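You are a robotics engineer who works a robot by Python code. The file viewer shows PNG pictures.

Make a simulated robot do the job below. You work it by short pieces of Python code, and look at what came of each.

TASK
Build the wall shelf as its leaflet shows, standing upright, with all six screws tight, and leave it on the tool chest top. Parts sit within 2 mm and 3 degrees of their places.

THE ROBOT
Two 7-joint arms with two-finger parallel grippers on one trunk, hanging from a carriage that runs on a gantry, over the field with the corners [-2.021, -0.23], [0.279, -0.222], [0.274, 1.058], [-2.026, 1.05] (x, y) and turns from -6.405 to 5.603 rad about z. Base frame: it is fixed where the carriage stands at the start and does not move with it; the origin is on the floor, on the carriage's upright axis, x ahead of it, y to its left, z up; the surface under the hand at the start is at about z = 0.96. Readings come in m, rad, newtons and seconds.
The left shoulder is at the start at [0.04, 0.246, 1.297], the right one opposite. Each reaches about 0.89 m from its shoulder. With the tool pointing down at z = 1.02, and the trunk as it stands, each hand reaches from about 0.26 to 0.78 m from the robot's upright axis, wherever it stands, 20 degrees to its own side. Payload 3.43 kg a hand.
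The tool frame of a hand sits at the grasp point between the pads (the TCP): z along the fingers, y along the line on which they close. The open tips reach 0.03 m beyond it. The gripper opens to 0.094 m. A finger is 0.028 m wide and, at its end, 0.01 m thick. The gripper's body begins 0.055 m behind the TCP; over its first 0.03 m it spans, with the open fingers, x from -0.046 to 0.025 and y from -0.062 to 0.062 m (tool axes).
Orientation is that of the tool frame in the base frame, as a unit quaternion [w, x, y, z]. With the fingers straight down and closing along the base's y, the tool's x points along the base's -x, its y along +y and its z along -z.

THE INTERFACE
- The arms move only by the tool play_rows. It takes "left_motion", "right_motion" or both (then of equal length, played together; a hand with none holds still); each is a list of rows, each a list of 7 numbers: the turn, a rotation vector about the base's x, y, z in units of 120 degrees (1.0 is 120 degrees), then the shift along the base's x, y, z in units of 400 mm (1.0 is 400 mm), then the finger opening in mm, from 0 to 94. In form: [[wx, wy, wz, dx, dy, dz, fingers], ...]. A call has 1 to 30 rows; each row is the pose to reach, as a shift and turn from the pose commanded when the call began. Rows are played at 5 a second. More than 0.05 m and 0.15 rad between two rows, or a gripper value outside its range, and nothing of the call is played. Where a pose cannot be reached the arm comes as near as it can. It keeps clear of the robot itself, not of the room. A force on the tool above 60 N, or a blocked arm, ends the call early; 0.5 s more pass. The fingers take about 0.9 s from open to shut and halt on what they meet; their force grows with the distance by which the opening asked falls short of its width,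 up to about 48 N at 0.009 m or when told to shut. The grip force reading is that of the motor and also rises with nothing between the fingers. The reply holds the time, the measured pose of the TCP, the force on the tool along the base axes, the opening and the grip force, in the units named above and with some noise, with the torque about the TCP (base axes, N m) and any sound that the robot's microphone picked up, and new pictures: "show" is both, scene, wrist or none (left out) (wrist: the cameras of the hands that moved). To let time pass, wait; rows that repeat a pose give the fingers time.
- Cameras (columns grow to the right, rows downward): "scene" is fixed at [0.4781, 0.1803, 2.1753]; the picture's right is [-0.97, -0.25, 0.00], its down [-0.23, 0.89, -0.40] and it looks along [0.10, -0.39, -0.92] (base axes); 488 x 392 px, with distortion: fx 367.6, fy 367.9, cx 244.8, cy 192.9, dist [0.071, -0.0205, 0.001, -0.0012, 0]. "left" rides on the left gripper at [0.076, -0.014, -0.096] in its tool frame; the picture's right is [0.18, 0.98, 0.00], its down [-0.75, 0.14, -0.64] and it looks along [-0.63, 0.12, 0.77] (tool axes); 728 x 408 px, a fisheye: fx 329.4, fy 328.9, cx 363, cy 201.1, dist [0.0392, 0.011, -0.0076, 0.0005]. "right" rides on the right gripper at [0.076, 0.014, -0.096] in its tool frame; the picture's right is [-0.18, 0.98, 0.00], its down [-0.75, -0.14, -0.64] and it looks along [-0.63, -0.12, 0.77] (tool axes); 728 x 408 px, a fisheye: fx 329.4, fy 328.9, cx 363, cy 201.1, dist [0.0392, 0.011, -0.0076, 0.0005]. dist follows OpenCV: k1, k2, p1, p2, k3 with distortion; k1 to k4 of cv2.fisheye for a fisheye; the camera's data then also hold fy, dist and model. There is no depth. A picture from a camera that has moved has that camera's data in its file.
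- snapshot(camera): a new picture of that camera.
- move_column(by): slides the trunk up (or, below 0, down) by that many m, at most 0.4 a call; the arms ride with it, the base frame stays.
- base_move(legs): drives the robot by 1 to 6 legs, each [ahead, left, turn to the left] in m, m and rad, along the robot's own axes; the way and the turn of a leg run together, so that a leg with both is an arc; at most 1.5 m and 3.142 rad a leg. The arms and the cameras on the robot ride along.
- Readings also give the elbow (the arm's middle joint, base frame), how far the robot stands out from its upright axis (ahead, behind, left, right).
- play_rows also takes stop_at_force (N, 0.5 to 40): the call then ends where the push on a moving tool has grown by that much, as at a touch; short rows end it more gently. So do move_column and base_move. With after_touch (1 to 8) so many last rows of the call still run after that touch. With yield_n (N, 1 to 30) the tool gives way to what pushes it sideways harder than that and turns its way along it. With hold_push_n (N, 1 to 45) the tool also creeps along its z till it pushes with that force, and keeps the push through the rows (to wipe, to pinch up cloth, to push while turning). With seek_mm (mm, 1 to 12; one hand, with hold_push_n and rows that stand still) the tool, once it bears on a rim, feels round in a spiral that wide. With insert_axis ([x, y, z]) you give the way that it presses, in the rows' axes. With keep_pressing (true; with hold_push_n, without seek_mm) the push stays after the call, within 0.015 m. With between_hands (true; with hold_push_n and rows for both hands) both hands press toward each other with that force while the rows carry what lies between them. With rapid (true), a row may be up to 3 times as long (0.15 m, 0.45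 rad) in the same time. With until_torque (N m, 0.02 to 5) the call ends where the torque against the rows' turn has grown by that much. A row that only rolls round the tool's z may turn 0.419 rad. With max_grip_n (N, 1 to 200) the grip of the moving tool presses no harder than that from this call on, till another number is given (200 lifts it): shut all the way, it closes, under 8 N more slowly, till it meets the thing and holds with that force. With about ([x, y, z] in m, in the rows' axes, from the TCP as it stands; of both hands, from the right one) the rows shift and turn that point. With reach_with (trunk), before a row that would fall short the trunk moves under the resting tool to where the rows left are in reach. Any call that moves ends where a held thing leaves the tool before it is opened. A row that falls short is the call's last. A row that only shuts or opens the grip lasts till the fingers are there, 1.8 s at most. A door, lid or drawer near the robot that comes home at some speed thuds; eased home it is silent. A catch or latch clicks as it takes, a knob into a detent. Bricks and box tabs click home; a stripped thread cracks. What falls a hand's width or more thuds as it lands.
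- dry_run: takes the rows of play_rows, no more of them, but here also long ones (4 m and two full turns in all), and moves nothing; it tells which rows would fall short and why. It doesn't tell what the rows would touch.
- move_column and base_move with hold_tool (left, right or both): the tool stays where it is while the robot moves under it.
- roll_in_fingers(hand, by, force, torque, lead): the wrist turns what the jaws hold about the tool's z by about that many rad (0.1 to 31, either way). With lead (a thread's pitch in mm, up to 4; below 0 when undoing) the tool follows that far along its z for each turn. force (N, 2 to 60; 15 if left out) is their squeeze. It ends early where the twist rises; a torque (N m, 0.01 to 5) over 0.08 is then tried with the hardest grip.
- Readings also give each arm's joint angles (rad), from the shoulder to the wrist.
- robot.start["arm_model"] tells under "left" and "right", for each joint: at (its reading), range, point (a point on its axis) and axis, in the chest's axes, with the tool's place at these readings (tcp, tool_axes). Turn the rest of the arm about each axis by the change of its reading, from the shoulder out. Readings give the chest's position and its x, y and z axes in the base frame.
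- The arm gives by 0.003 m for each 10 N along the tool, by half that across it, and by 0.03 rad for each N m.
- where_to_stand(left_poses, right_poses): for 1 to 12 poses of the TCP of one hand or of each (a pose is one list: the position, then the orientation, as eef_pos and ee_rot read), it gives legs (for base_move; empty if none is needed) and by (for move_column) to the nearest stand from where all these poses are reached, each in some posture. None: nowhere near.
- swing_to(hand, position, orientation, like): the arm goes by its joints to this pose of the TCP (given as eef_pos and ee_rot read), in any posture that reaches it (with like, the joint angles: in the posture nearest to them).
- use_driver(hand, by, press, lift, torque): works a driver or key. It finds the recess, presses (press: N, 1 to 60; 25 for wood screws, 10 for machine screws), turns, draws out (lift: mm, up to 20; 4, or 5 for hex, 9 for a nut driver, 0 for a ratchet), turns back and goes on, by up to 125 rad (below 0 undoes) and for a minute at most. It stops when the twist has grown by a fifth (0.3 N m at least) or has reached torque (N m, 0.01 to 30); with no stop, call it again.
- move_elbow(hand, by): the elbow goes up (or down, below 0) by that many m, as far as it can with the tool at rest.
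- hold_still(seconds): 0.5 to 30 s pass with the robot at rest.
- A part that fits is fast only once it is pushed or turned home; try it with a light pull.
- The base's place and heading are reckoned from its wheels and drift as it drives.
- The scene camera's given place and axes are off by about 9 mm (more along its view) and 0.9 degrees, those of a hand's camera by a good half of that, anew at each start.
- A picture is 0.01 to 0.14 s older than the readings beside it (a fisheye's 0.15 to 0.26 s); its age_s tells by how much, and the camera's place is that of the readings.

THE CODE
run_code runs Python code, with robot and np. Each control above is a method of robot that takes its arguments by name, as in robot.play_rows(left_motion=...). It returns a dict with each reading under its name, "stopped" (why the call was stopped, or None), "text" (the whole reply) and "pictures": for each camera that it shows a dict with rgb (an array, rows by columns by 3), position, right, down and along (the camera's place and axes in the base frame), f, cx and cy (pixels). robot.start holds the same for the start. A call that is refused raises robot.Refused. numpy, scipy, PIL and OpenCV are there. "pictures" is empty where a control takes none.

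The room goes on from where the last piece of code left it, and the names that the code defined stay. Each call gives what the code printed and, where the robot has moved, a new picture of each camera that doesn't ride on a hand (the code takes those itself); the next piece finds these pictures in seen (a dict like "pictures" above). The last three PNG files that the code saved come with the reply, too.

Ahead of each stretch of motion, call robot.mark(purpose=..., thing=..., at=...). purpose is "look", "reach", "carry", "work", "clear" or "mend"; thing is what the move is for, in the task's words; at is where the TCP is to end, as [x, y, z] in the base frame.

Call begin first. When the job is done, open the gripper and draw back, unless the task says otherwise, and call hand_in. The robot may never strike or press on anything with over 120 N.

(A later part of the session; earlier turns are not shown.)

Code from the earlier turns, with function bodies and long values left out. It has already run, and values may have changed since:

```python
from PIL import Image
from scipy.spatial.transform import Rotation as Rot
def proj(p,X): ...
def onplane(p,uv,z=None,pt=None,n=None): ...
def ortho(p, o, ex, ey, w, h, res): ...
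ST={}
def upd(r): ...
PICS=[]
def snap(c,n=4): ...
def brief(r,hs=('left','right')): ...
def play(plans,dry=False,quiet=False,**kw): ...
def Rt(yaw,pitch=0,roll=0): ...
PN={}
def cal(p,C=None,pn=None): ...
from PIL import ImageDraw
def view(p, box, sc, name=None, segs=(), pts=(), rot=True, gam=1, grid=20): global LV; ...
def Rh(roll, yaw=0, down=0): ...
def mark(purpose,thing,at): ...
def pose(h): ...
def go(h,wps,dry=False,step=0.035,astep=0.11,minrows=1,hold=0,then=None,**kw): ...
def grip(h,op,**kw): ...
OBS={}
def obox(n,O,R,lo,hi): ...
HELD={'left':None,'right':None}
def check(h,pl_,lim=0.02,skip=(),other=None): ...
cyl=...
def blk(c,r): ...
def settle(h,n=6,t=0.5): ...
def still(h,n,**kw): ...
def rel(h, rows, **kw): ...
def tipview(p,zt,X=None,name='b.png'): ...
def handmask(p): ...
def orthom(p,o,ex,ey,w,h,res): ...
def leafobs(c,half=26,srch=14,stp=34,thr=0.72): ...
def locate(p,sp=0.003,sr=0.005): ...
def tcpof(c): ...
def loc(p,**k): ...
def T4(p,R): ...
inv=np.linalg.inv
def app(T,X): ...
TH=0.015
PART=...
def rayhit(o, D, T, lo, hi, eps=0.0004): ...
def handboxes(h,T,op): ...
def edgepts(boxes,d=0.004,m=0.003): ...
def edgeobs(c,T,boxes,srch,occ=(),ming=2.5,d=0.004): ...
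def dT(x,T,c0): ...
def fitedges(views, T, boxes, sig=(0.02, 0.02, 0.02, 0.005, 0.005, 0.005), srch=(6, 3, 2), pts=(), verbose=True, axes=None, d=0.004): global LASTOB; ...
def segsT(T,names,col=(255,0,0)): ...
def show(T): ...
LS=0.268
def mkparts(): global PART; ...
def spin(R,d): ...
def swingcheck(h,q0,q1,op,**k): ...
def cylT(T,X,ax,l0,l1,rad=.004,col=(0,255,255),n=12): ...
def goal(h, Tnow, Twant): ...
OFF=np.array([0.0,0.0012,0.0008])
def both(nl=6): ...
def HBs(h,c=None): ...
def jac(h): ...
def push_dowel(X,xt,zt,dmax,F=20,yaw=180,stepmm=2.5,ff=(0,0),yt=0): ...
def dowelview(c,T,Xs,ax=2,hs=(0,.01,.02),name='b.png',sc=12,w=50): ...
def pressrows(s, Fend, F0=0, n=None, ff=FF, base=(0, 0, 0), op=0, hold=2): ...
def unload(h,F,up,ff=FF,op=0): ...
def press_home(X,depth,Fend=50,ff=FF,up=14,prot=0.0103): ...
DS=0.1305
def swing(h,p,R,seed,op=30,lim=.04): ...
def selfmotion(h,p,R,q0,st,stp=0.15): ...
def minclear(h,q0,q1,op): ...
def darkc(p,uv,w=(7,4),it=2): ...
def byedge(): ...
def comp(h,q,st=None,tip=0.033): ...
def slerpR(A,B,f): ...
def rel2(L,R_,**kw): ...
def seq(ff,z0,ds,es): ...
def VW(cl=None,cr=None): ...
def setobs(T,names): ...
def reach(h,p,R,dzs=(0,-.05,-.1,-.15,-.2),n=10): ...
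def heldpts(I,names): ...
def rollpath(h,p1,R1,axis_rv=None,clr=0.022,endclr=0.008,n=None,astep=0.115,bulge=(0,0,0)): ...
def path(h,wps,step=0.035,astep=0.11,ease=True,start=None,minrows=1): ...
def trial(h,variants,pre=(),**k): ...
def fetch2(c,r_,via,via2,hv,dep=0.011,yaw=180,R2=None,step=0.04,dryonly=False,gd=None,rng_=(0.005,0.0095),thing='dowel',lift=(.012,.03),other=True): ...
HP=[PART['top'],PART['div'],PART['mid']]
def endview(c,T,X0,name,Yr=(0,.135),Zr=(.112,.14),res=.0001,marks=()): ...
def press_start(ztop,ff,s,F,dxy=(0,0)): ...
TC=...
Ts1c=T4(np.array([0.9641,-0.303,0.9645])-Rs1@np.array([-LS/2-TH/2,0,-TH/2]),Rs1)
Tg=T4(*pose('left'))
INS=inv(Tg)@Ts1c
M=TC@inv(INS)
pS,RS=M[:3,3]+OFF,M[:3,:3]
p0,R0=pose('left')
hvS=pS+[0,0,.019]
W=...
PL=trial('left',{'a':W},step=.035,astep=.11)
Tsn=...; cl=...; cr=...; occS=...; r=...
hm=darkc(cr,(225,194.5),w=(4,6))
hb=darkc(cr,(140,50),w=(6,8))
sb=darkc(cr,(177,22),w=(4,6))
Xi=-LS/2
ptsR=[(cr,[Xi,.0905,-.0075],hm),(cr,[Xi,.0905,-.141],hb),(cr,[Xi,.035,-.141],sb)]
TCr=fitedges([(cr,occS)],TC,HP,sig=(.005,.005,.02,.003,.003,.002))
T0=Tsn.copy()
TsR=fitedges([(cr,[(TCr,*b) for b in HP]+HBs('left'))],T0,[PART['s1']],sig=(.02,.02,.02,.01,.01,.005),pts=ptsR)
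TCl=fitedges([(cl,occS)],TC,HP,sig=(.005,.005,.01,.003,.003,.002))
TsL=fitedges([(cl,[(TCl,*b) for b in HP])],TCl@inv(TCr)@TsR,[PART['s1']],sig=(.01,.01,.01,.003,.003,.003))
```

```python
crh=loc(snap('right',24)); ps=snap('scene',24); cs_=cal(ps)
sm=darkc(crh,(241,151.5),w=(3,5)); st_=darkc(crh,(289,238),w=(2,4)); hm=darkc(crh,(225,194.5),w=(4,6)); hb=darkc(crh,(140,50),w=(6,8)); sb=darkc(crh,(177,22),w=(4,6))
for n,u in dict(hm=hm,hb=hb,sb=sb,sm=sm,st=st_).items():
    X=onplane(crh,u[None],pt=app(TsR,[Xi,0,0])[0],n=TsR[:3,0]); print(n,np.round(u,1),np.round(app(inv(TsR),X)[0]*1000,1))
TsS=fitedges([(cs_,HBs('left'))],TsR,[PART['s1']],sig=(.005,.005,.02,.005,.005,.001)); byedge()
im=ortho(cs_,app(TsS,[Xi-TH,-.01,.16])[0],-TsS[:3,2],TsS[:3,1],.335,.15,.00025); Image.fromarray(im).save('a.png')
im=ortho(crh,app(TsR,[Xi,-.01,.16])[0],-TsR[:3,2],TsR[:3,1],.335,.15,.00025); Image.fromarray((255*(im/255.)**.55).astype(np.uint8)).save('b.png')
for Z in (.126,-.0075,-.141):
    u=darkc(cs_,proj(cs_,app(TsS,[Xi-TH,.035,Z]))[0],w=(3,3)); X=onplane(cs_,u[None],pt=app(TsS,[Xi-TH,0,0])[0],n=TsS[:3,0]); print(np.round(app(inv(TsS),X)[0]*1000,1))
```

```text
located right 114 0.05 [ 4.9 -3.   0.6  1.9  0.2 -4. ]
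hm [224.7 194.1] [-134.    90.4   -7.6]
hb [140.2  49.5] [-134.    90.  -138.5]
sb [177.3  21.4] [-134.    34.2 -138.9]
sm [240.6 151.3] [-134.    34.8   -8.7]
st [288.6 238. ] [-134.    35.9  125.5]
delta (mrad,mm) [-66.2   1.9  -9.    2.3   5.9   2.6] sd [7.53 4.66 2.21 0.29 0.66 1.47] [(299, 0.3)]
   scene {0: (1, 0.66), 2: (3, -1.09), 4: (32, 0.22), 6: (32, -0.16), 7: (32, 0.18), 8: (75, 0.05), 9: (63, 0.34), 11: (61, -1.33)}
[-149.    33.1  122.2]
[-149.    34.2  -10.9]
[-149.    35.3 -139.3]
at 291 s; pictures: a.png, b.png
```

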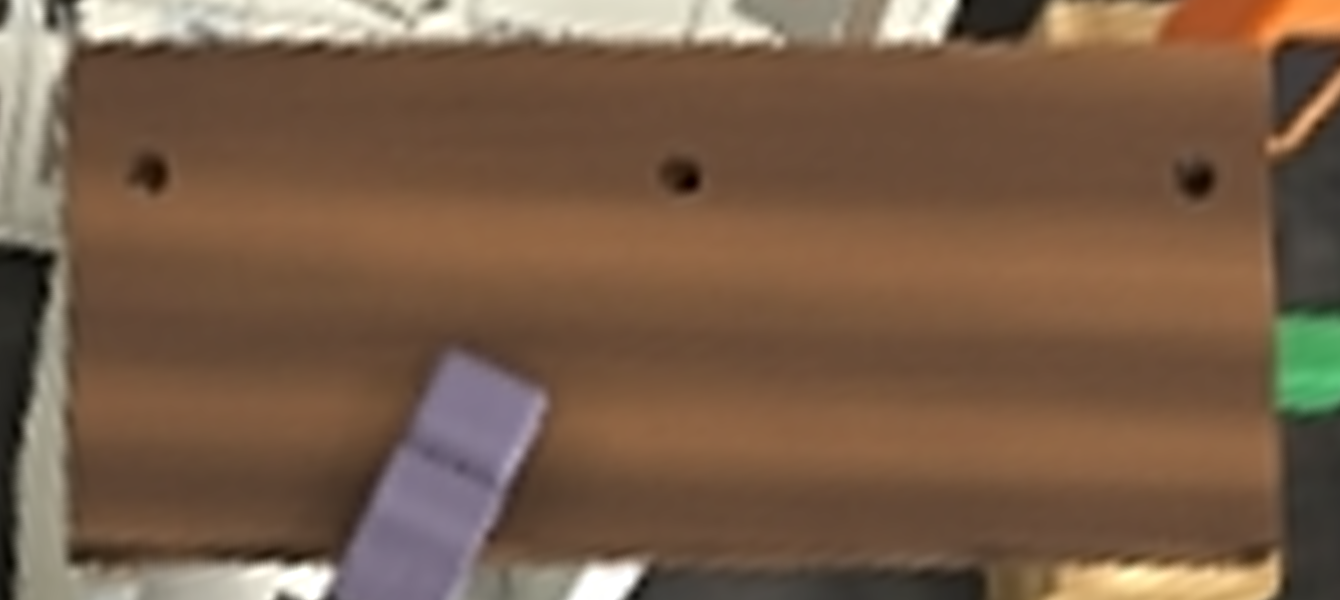

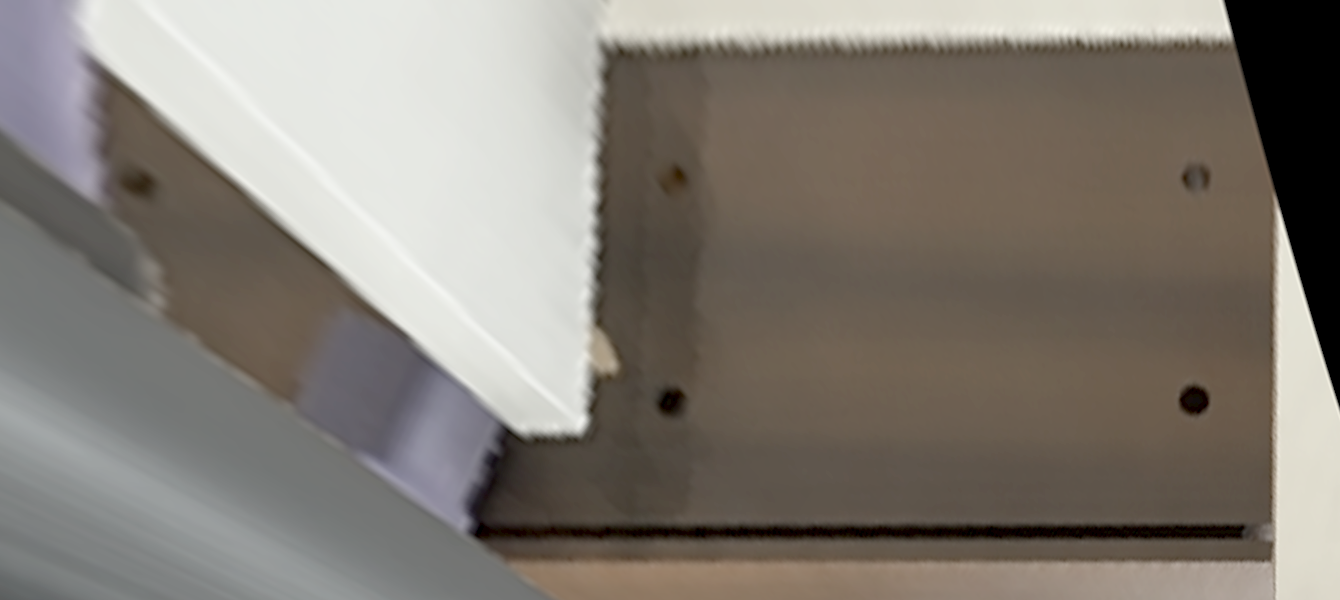

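```python
ZB=-0.138
PART['s1']=((-LS/2-TH,0,ZB-.02),(-LS/2,DS,.146)); PART['s2']=((LS/2,0,ZB-.02),(LS/2+TH,DS,.146)); PART['bot']=((-LS/2,0,ZB-TH/2),(LS/2,DS,ZB+TH/2))
ptsR=[(crh,[Xi,.0905,-.0075],hm),(crh,[Xi,.0905,ZB],hb),(crh,[Xi,.0347,ZB],sb)]
TsR=fitedges([(crh,[(TCr,*b) for b in HP]+HBs('left'))],TsR,[PART['s1']],sig=(.02,.02,.02,.01,.01,.005),pts=ptsR); byedge()
TCr=fitedges([(crh,[(TsR,*PART['s1'])])],TCr,HP,sig=(.005,.005,.02,.003,.003,.002)); byedge()
D_=np.array([[Xi,.0905,-.0075],[Xi,.0905,.126]])
print('right'); show(inv(TCr)@TsR); print((app(inv(TCr)@TsR,D_)-D_)*1000)
TsL=fitedges([(cl,[(TCl,*b) for b in HP])],TCl@inv(TCr)@TsR,[PART['s1']],sig=(.01,.01,.01,.003,.003,.003)); byedge(); print('left rel'); show(inv(TCl)@TsL); print((app(inv(TCl)@TsL,D_)-D_)*1000)
view(crh,(212,178,256,232),18,'b.png',gam=.6,grid=10,segs=segsT(TCr,['mid'])+cylT(TsR,D_[0],0,0,0,rad=.00425)+cylT(TCr,D_[0],0,-.0075,-.0075,col=(255,0,0))+cylT(TCr,D_[0],0,-.009,-.009,rad=.003,col=(255,0,0)))
view(cl,(230,0,560,140),4,'a.png',segs=segsT(TsL,['s1'],(0,255,0))+segsT(TCl,['top','mid']))
```

```text
delta (mrad,mm) [-2.4 -1.4 -1.  -0.7  0.6 -0.4] sd [1.22 2.08 2.19 0.12 0.19 0.14] [(177, 0.13)]
pts [[0.0, 0.1], [-0.3, 0.2], [-0.0, 0.5]]
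   right {2: (3, -0.1), 4: (25, 0.68), 5: (20, -0.57), 9: (45, -0.08), 10: (39, -0.06), 11: (45, 0.04)}
delta (mrad,mm) [-0.   0.  -0.3 -0.   0.   0. ] sd [1.09 0.9  1.1  0.1  0.16 0.08] [(267, 0.31)]
   right {2: (2, 0.43), 5: (29, -0.03), 11: (3, -0.89), 14: (3, -0.28), 18: (2, -0.29), 23: (8, -0.43), 24: (65, -0.21), 26: (47, -0.53), 27: (46, 0.42), 28: (28, -0.1), 29: (28, 0.29), 33: (3, 0.43), 35: (3, -0.18)}
right
[-0.0165 -0.0014 -0.0055] rotvec deg [-0.86  0.62  0.54]
[[-17.4091  -2.7626  -5.3402]
 [-15.9641  -0.7583  -5.363 ]]
delta (mrad,mm) [ 1.8 -4.2  3.9 -0.   0.9 -1.1] sd [1.32 1.52 2.89 3.   0.36 0.12] [(69, 0.06)]
   left {9: (29, 0.01), 10: (28, -0.01), 11: (12, -0.0)}
left rel
[-0.0153 -0.0002 -0.0046] rotvec deg [-1.08  0.38  0.65]
[[-16.3874  -1.8738  -5.4264]
 [-15.5062   0.6486  -5.4532]]
at 291 s; pictures: b.png, a.png
```

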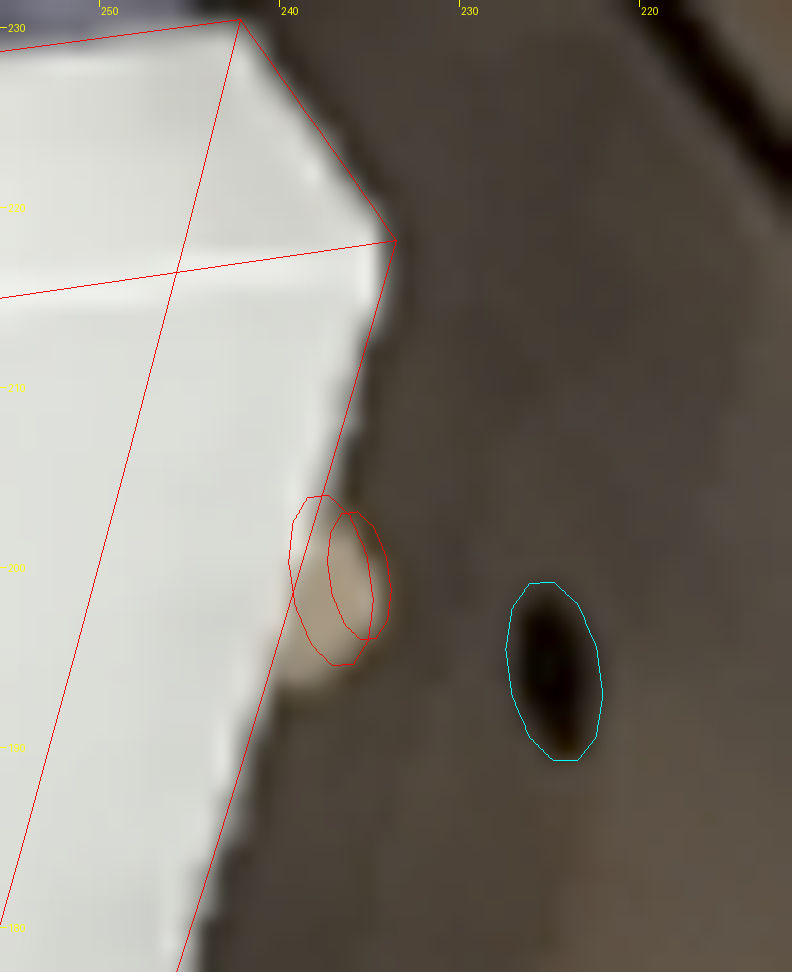

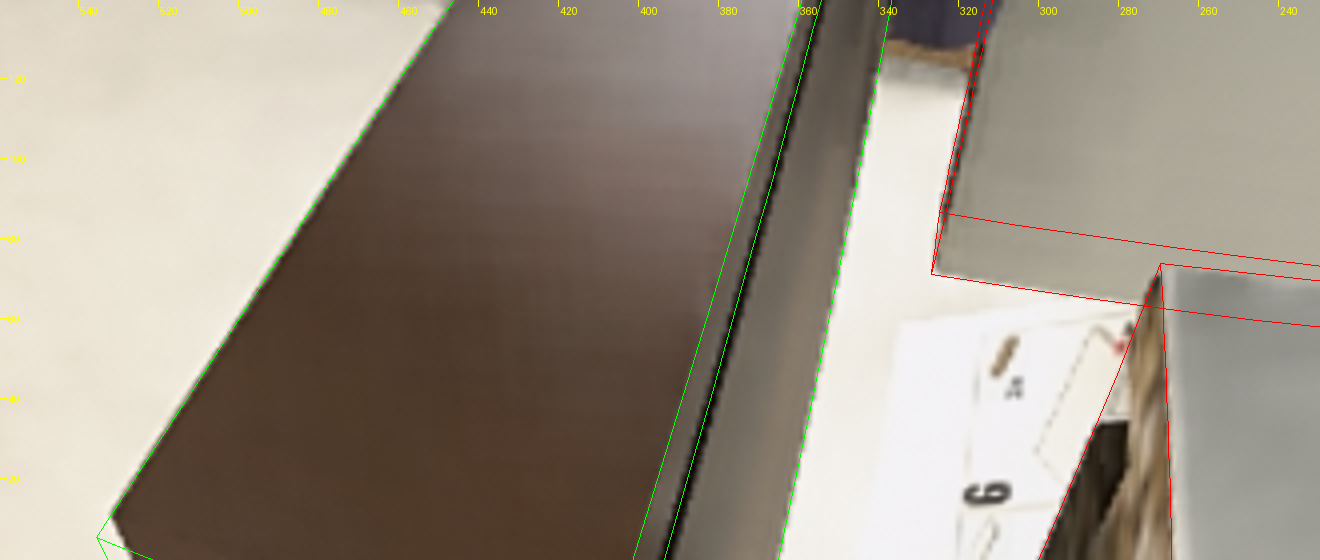

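```python
def relT(t,rv_): return T4(np.array(t)/1000,Rot.from_rotvec(np.radians(rv_)).as_matrix())
gp_,gR_=goal('left',TCr@relT([-16,-.6,-5.2],[-.95,.5,.6]),TCr@relT([-12.5,0,0],[0,0,0]))
r=go('left',[(gp_,gR_,0)],minrows=2,hold=1)
def measure_side():
    global cl,cr,TsR,TsL,TCr,TCl
    a=settle('left',8); cl=cal(a); cr=cal(snap('right',12))
    return cl,cr
Tprev=T4(*tcpof(cal(cl if False else PICS[cl['id']])))
INS2=inv(T4(*tcpof(cl)))@TsL; rel0=relT([-12.5,0,0],[0,0,0])
cl,cr=both(10)
TCr=fitedges([(cr,[(TCr@rel0,*PART['s1'])])],TCr,HP,sig=(.005,.005,.02,.003,.003,.002))
T0=TCr@rel0; P3=[[Xi,.0905,-.0075],[Xi,.0905,ZB],[Xi,.0347,ZB]]
ptsR=[(cr,X,darkc(cr,proj(cr,app(T0,X))[0],w=w)) for X,w in zip(P3,[(3,6),(6,8),(4,6)])]
TsR=fitedges([(cr,[(TCr,*b) for b in HP]+HBs('left'))],T0,[PART['s1']],sig=(.02,.02,.02,.01,.01,.005),pts=ptsR)
print('right'); show(inv(TCr)@TsR); print((app(inv(TCr)@TsR,D_)-D_)*1000)
TsL=T4(*tcpof(cl))@INS2
TCl=fitedges([(cl,[(TsL,*PART['s1'])])],TsL@inv(rel0),HP,sig=(.005,.005,.01,.003,.003,.002)); print('left'); show(inv(TCl)@TsL); print((app(inv(TCl)@TsL,D_)-D_)*1000)
view(cr,(212,178,256,232),16,'b.png',gam=.6,grid=10,segs=segsT(TCr,['mid'])+cylT(TsR,D_[0],0,0,0,rad=.00425)+cylT(TCr,D_[0],0,-.009,-.009,rad=.003,col=(255,0,0)))
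view(cl,(230,0,560,140),4,'a.png',segs=segsT(TsL,['s1'],(0,255,0))+segsT(TCl,['top','mid']))
```

```text
t=292.1 stopped=None
 left p=[0.3234, -0.1613, 1.2474] q=[0.689, 0.688, -0.161, -0.159] F=[-0.6, 0.2, -3.9] T=[0.19, -0.24, -0.02] open=0.0194 gf=48.2 j=[0.37, 0.71, -1.75, 2.07, 1.19, -0.15, -1.25]
 left joints allow a turn about the tool's z of: [1.745, -4.363]
no leaflet 0
located right 113 0.05 [ 4.9 -3.   0.7  2.   0.  -4. ]
delta (mrad,mm) [-0.7  0.2 -0.4  0.  -0.   0. ] sd [1.07 0.91 1.08 0.09 0.16 0.08] [(267, 0.3)]
delta (mrad,mm) [-2.4 -7.  -9.9  0.6 -0.5  0.1] sd [1.06 1.26 1.33 0.07 0.17 0.13] [(173, 0.09)]
pts [[-0.0, 0.1], [0.0, 0.7], [0.1, 0.4]]
right
[-0.0128 -0.0009  0.0009] rotvec deg [ 0.56 -0.4  -0.13]
[[-12.5353  -0.4918   0.8914]
 [-13.4792  -1.8021   0.8817]]
delta (mrad,mm) [ 1.9  5.3  1.  -0.9 -0.8  1.1] sd [0.57 0.59 0.87 0.16 0.08 0.06] [(202, 0.27)]
left
[-0.0112  0.0009  0.0008] rotvec deg [ 0.06 -0.31 -0.1 ]
[[-10.9621   1.1879   0.1714]
 [-11.6731   1.0504   0.1695]]
at 293 s; pictures: scene, b.png, a.png
```

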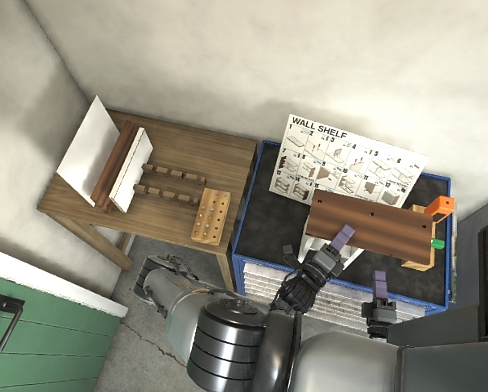

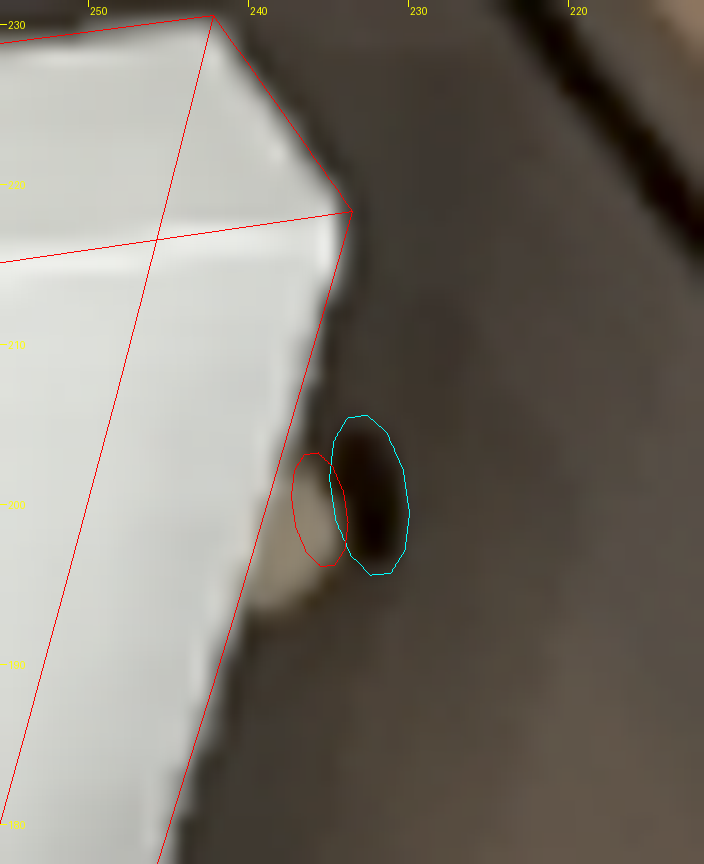

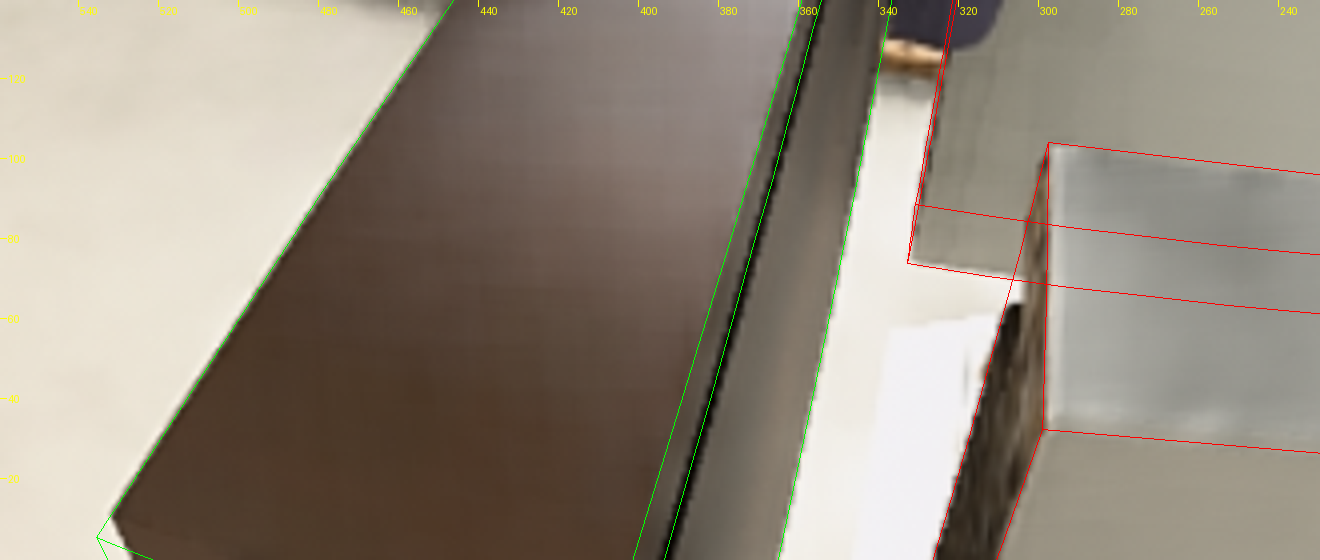

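```python
mark('work','left side panel',pose('left')[0]-[0,0,.012])
z0=pose('left')[0][2]
r=rel('left',[(-.4,-.3,-d,0) for d in (1,3,5,7,9,11,13,15,17)],stop_at_force=18)
print((z0-pose('left')[0][2])*1000)
def sidegap():
    global cl,cr,TCl,TsL
    a=settle('left',8); cl=cal(a); cr=cal(snap('right',8)); print(ST['left_mean force'],ST['left_ft_torque'])
    TsL=T4(*tcpof(cl))@INS2
    g=rel0.copy(); g[0,3]=-.0112+(z0-pose('left')[0][2])
    TCl=fitedges([(cl,[(TsL,*PART['s1'])])],TsL@inv(g),HP,sig=(.005,.005,.01,.003,.003,.002)); show(inv(TCl)@TsL); print((app(inv(TCl)@TsL,D_)-D_)*1000)
    view(cl,(230,0,560,140),4,'a.png',segs=segsT(TsL,['s1'],(0,255,0))+segsT(TCl,['top','mid']))
    view(cr,(200,110,320,270),6,'b.png',gam=.6)
sidegap()
```

```text
t=295.1 stopped=stopped in row 9 (left hand): the force on the tool changed by as much as was asked; the commanded pose now lies on the row's line, as far along as the tool got
 left p=[0.3228, -0.1618, 1.2397] q=[0.69, 0.687, -0.161, -0.159] F=[2.4, 0.5, -2.9] T=[0.33, -0.17, -0.01] open=0.0194 gf=48.0 j=[0.36, 0.7, -1.74, 2.04, 1.18, -0.13, -1.23]
 left joints allow a turn about the tool's z of: [1.745, -4.363]
 stopped in row 9 (left hand): the force on the tool changed by as much as was asked; the commanded pose now lies on the row's line, as far along as the tool got
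9.407858514945744
[1.71, 0.22, -2.75] [0.3, -0.2, 0.05]
delta (mrad,mm) [ 1.3  5.1 -2.6 -0.3  0.9 -0.2] sd [0.74 1.14 0.94 0.16 0.08 0.1 ] [(182, 0.22)]
[-0.0019 -0.0011  0.0005] rotvec deg [-0.15 -0.3  -0.07]
[[-1.7091 -0.9436 -0.432 ]
 [-2.3967 -0.5925 -0.4343]]
at 296 s; pictures: scene, a.png, b.png
```

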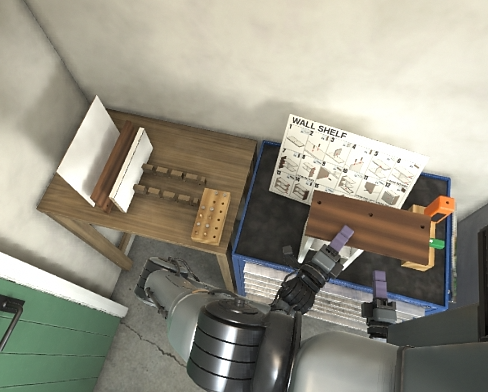

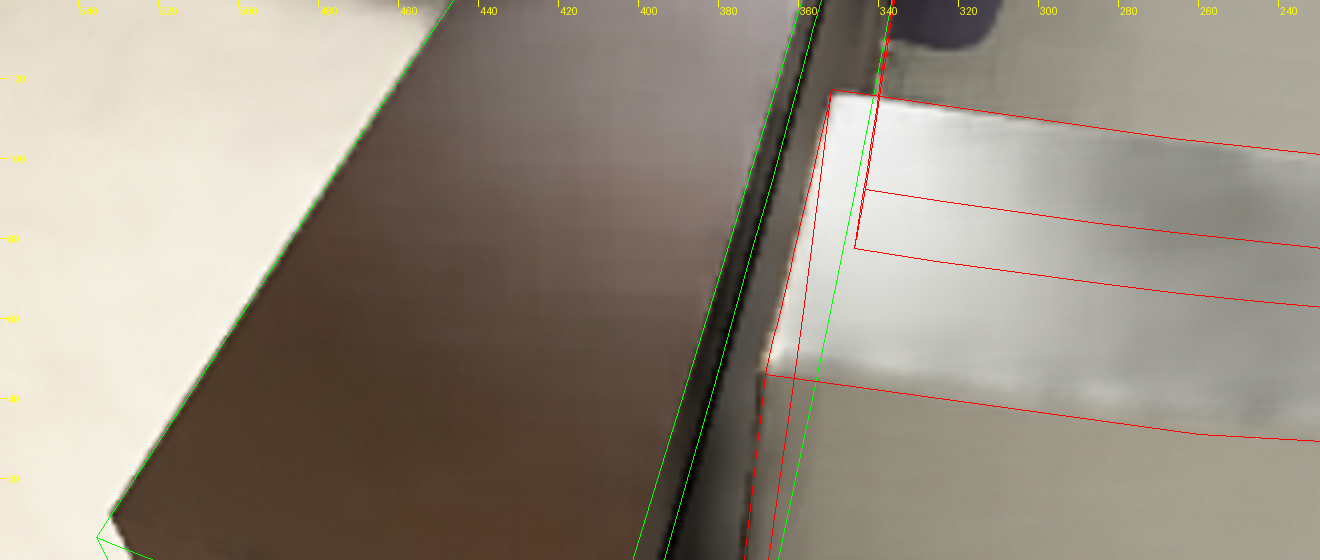

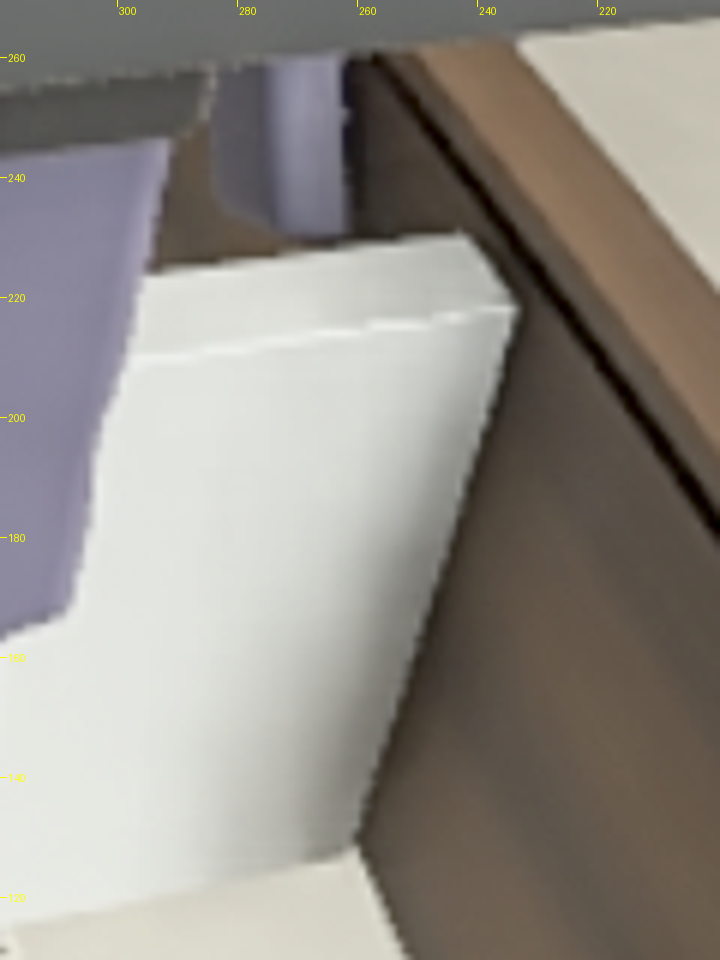

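```python
r=rel('left',[(.5+.05*d,.1*d,-d,0) for d in (3,6,9,11,13,15,17,19)],stop_at_force=38)
print((z0-pose('left')[0][2])*1000)
sidegap()
```

```text
t=297.7 stopped=stopped in row 8 (left hand): the force on the tool changed by as much as was asked; the commanded pose now lies on the row's line, as far along as the tool got
 left p=[0.3237, -0.1614, 1.2366] q=[0.691, 0.687, -0.16, -0.16] F=[0.0, 1.7, 0.0] T=[0.25, -0.02, -0.05] open=0.0194 gf=48.6 j=[0.35, 0.7, -1.73, 2.03, 1.18, -0.13, -1.23]
 left joints allow a turn about the tool's z of: [1.745, -4.363]
 stopped in row 8 (left hand): the force on the tool changed by as much as was asked; the commanded pose now lies on the row's line, as far along as the tool got
10.353043793886796
[0.09, 1.65, 1.13] [0.22, -0.03, -0.02]
delta (mrad,mm) [ 3.6  1.7 -3.6 -0.4  0.9  0.3] sd [0.75 0.95 0.84 0.14 0.07 0.08] [(180, 0.27)]
[-0.0007 -0.0011  0.0007] rotvec deg [-0.2  -0.1  -0.21]
[[-0.3665 -0.6813  0.1127]
 [-0.5908 -0.2048  0.1117]]
at 298 s; pictures: scene, a.png, b.png
```

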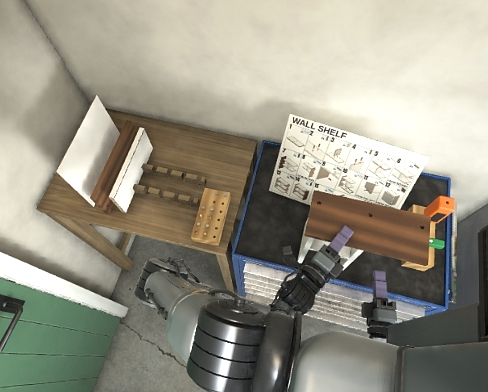

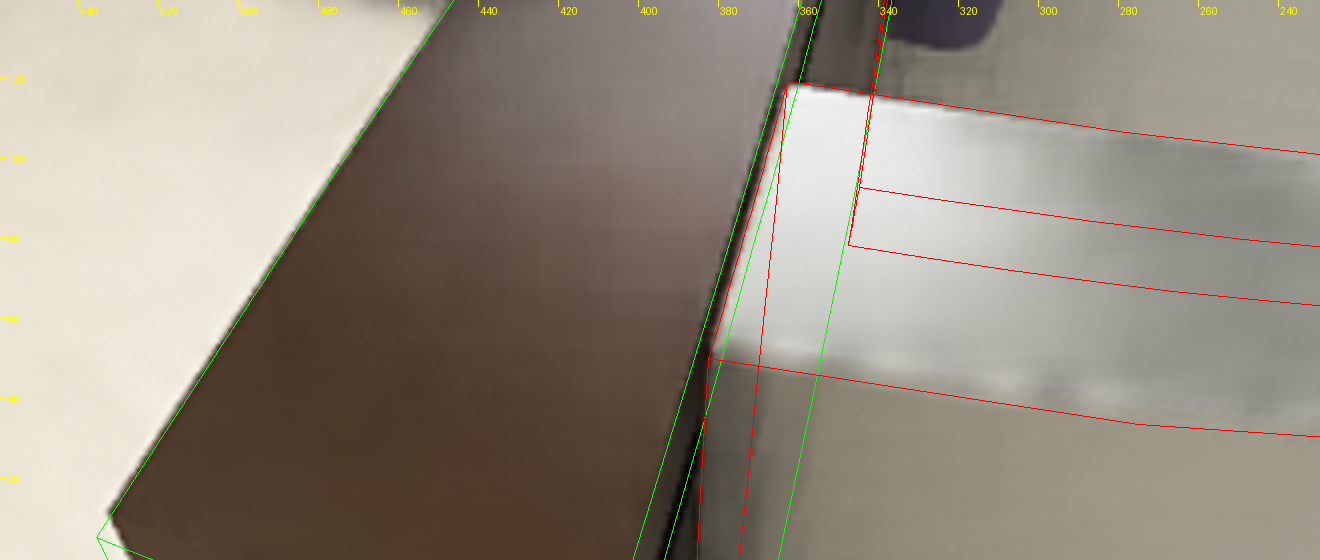

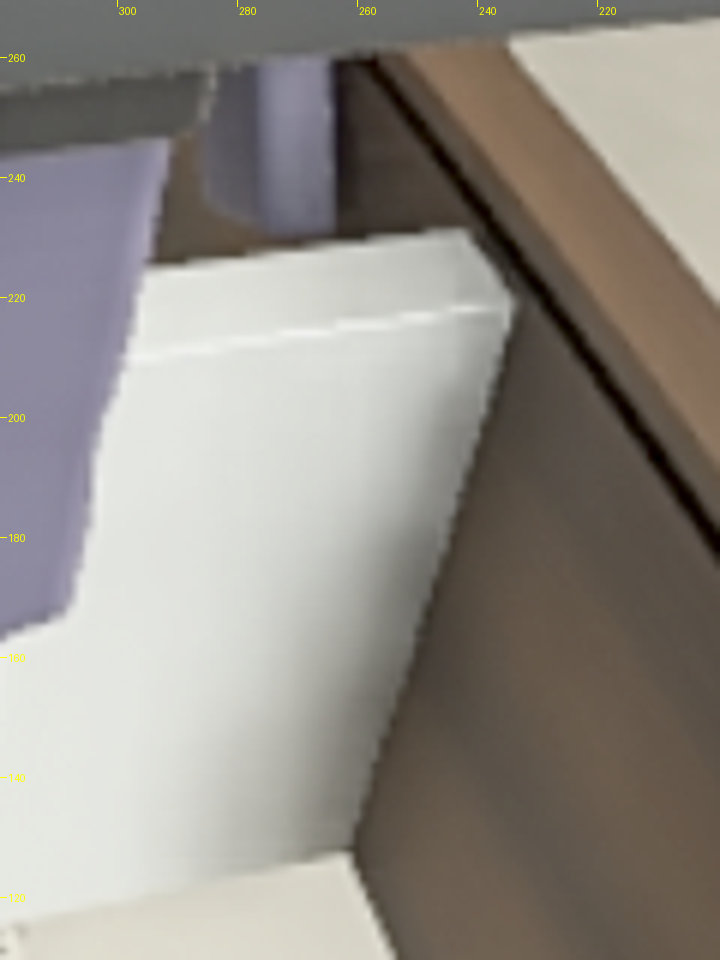

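```python
DR=np.array([.035,-.34,1.11]); ims=[]
for p in PICS:
    if p['cam']=='scene' and p['id'] not in(54,): continue
    c=cal(p,pn=PN.get(p['id'])) if not(p['cam']=='right' and p['id']<61) else cal(p)
    v=DR-c['position']; u=proj(c,DR)[0]; d=np.linalg.norm(v)
    if v@c['along']>0 and 20<u[0]<p['rgb'].shape[1]-20 and 20<u[1]<p['rgb'].shape[0]-20 and (d<.48 or p['cam']=='scene'):
        w=int(330*.11/d) if p['cam']!='scene' else 35
        a=p['rgb'][max(0,int(u[1]-w)):int(u[1]+w),max(0,int(u[0]-w)):int(u[0]+w)].astype(int)
        o=((a[...,0]>a[...,1]*1.5)&(a[...,1]>a[...,2]*1.3)&(a[...,0]>120)).sum()
        if o>100: ims.append((p['id'],p['cam'],round(d,2),int(o),u,w,c))
print([a[:4] for a in ims])
sel=[a for a in ims if a[0] in (2,4,31,54,60,61,63,64,76,77,78,79,80,81)][:12]
im=Image.new('RGB',(1500,1000))
for i,a in enumerate(ims[-12:] if len(sel)<4 else sel):
    u,w=a[4],a[5]; t=view(a[6],(u[0]-w,u[1]-w,u[0]+w,u[1]+w),180/w,grid=0,rot=a[1]!='scene'); ImageDraw.Draw(t).text((5,5),str(a[:3]),fill=(255,0,0)); im.paste(t,((i%4)*370,(i//4)*335))
im.save('a.png')
```

```text
[(0, 'left', np.float64(0.44), 758), (1, 'right', np.float64(0.36), 994), (2, 'left', np.float64(0.37), 4965), (31, 'right', np.float64(0.3), 810), (32, 'right', np.float64(0.3), 784), (33, 'right', np.float64(0.3), 802), (34, 'right', np.float64(0.3), 771), (35, 'right', np.float64(0.3), 798), (37, 'right', np.float64(0.29), 783), (38, 'right', np.float64(0.29), 817), (39, 'right', np.float64(0.29), 796), (41, 'right', np.float64(0.3), 779), (43, 'right', np.float64(0.3), 787), (44, 'right', np.float64(0.3), 782), (46, 'right', np.float64(0.3), 768), (49, 'right', np.float64(0.3), 756), (51, 'right', np.float64(0.3), 766), (53, 'right', np.float64(0.3), 750), (54, 'scene', np.float64(1.24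), 448), (61, 'right', np.float64(0.44), 2275), (62, 'right', np.float64(0.43), 2431), (79, 'left', np.float64(0.43), 2620), (80, 'left', np.float64(0.42), 2227), (81, 'left', np.float64(0.44), 2723)]
at 298 s; pictures: a.png
```

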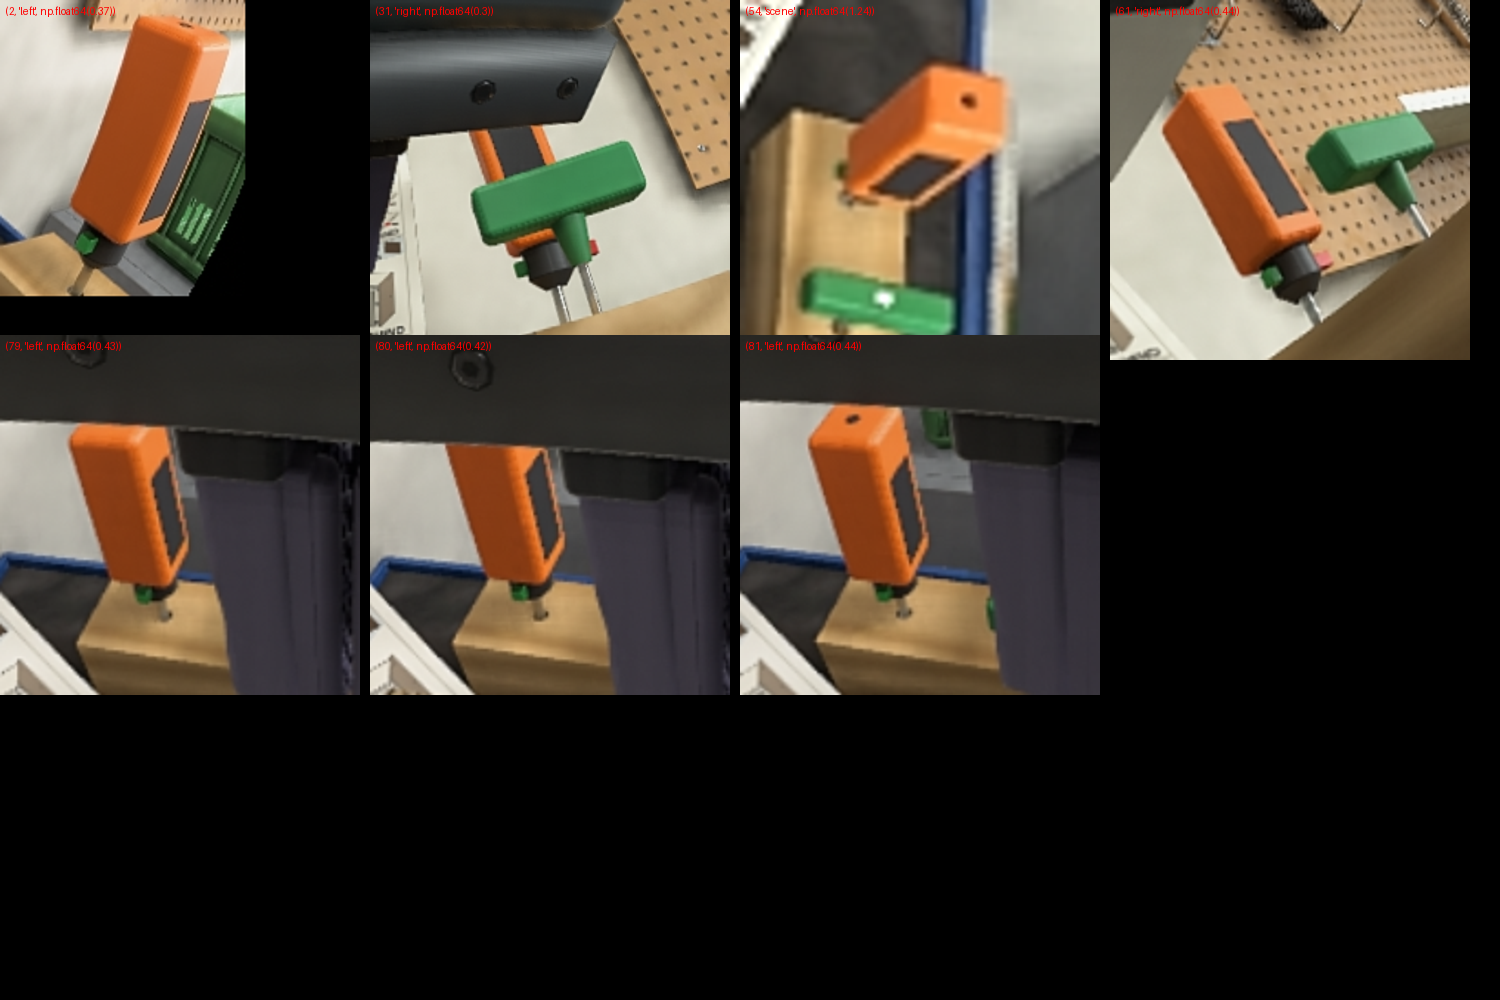

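```python
HELD['left']=None; OBS.pop('dw1'); OBS.pop('dw2'); TC=TCr.copy(); TC[2,3]-=.001; setobs(TC,['mid','div','top','s1'])
def sgrasp(c,r_): return blk(c,r_)+[0,0,1.0367]
gs=sgrasp(0,5)
pl0,Rl0=pose('left'); pr0,Rr0=pose('right')
PLl=path('left',[(pl0-Rl0[:,2]*.065,Rl0,40),(np.array([.50,-.11,1.23]),slerpR(Rl0,Rt(180),.35),30),(np.array([.65,-.22,1.17]),slerpR(Rl0,Rt(180),.85),20),(gs+[0,0,.035],Rt(180),20)],start=(pl0,Rl0,40),step=.04,astep=.13)
pd=np.array([.035,-.34,1.235])
PLr=path('right',[(np.array([.10,-.11,1.18]),slerpR(Rr0,Rt(0),.25),20),(np.array([.035,-.20,1.25]),slerpR(Rr0,Rt(0),.75),60),(pd,Rt(0),70)],step=.03,astep=.11)
print(len(PLl),len(PLr)); check('left',PLl[3:]); check('right',PLr,lim=.025)
d=play({'left':PLl,'right':PLr},dry=True)
```

```text
17 17
rows 14 close: {('tip', 'A_s1'): (0.0086, 0)}
rows 17 close: {('fing', 'A_s1'): (0.0131, 5), ('tip', 'A_s1'): (0.0158, 5), ('tip', 'driver'): (0.015, 16)}
dry(17 rows): right hand would fall short: row 16, 17 (row 16: joint 6 at its end (1 is at the shoulder); short by 0.004 m and 0.017 rad; another posture of the arm reaches the last pose; with reach_with the robot looks for a place from which the rows are in reach)
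at 298 s; pictures: scene
```

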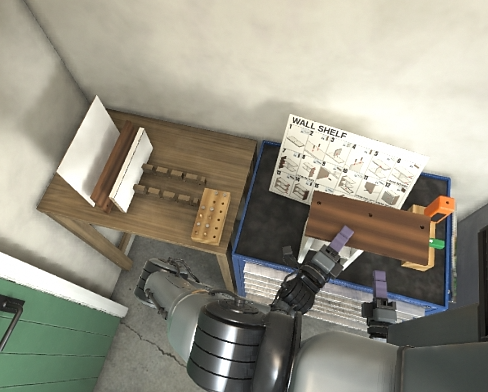

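```python
pd=np.array([.035,-.34,1.24])
tailW=[(np.array([.035,-.34,1.16]),Rt(0),40),(np.array([.035,-.34,1.30]),Rt(0),40),(np.array([.1,-.28,1.45]),Rt(0),40),(np.array([.396,-.247,1.45]),Rt(0),40)]
V={'a':[(np.array([.12,-.10,1.15]),Rh(55,45,12),10),(np.array([.06,-.17,1.23]),Rt(10,45),50),(np.array([.04,-.28,1.255]),Rt(0,15),70),(pd,Rt(0),70)],
   'b':[(np.array([.10,-.10,1.14]),Rh(45,65,10),10),(np.array([.06,-.19,1.22]),Rt(0,55),50),(np.array([.04,-.29,1.255]),Rt(0,18),70),(pd,Rt(0),70)]}
for n,w in V.items():
    PL=path('right',w,step=.03,astep=.12); check('right',PL,lim=.025); print(n,len(PL)); play({'right':PL+path('right',tailW,start=PL[-1],step=.08)},dry=True)
```

```text
rows 25 close: {('tip', 'A_s1'): (0.0156, 16), ('fing', 'A_s1'): (0.0183, 12), ('tip', 'driver'): (0.02, 24)}
a 25
dry(35 rows): every row is in reach
rows 27 close: {('tip', 'A_s1'): (0.0219, 17), ('tip', 'driver'): (0.02, 26)}
b 27
dry(37 rows): every row is in reach
at 298 s; pictures: scene
```

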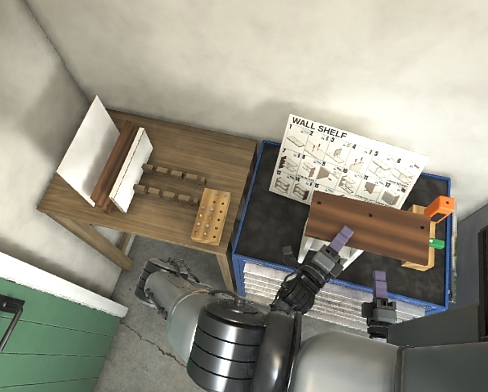

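```python
w=[(np.array([.105,-.095,1.15]),Rh(55,45,12),10),(np.array([.045,-.17,1.23]),Rt(10,45),50),(np.array([.032,-.28,1.255]),Rt(0,15),70),(pd,Rt(0),70)]
PLr=path('right',w,step=.03,astep=.13); check('right',PLr,lim=.025)
PLl=path('left',[(pl0-Rl0[:,2]*.07,Rl0,40),(np.array([.50,-.11,1.23]),slerpR(Rl0,Rt(180),.35),30),(np.array([.65,-.22,1.17]),slerpR(Rl0,Rt(180),.85),20),(gs+[0,0,.035],Rt(180),20)],start=(pl0,Rl0,40),step=.028,astep=.095)
print(len(PLl),len(PLr))
d=play({'left':PLl,'right':PLr},dry=True)
if 'short' not in d['text']:
    mark('clear','left side panel',pl0-Rl0[:,2]*.07); r=grip('left',40)
    mark('reach','screw',gs)
    r=play({'left':PLl,'right':PLr})
    pl=settle('left'); cl=cal(pl); cr=loc(snap('right',8))
    view(cl,(270,20,470,190),5,'a.png',segs=cyl(blk(0,5),1.0115,1.0115,rad=.005)[:12]+cyl(blk(1,5),1.0115,1.0115,rad=.005)[:12])
    view(cr,(200,0,520,260),3.5,'b.png')
```

```text
rows 23 close: {('tip', 'driver'): (0.02, 22)}
23 23
dry(23 rows): every row is in reach
t=299.6 stopped=None
 left p=[0.3237, -0.1614, 1.2369] q=[0.69, 0.688, -0.159, -0.159] F=[1.0, -0.1, -0.1] T=[-0.01, 0.02, -0.01] open=0.04 gf=0.0 j=[0.35, 0.7, -1.73, 2.03, 1.18, -0.13, -1.23]
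 left_mean force: [-0.15, -0.15, -1.32]
 right_mean force: [-0.06, 0.2, -0.11]
 left joints allow a turn about the tool's z of: [1.745, -4.363]
t=305.0 stopped=None
 left p=[0.6889, -0.3019, 1.0708] q=[-0.002, 1.0, -0.002, -0.001] F=[0.9, 0.5, 0.0] T=[0.0, -0.02, 0.0] open=0.0205 gf=0.0 j=[1.01, 0.82, -1.45, 1.09, -1.14, -0.18, 0.19]
 right p=[0.0355, -0.3409, 1.2381] q=[-0.001, 0.002, 1.0, 0.002] F=[-0.1, 0.1, 0.5] T=[0.02, 0.0, 0.02] open=0.0701 gf=0.0 j=[1.46, 0.63, -1.66, 1.44, -1.41, -0.07, 0.82]
 left joints allow a turn about the tool's z of: [3.665, -3.142]
 right joints allow a turn about the tool's z of: [2.094, -4.189]
located right 28 0.09 [-2.3  0.6  0.6  1.7  0.4 -1.1]
at 306 s; pictures: scene, a.png, b.png
```

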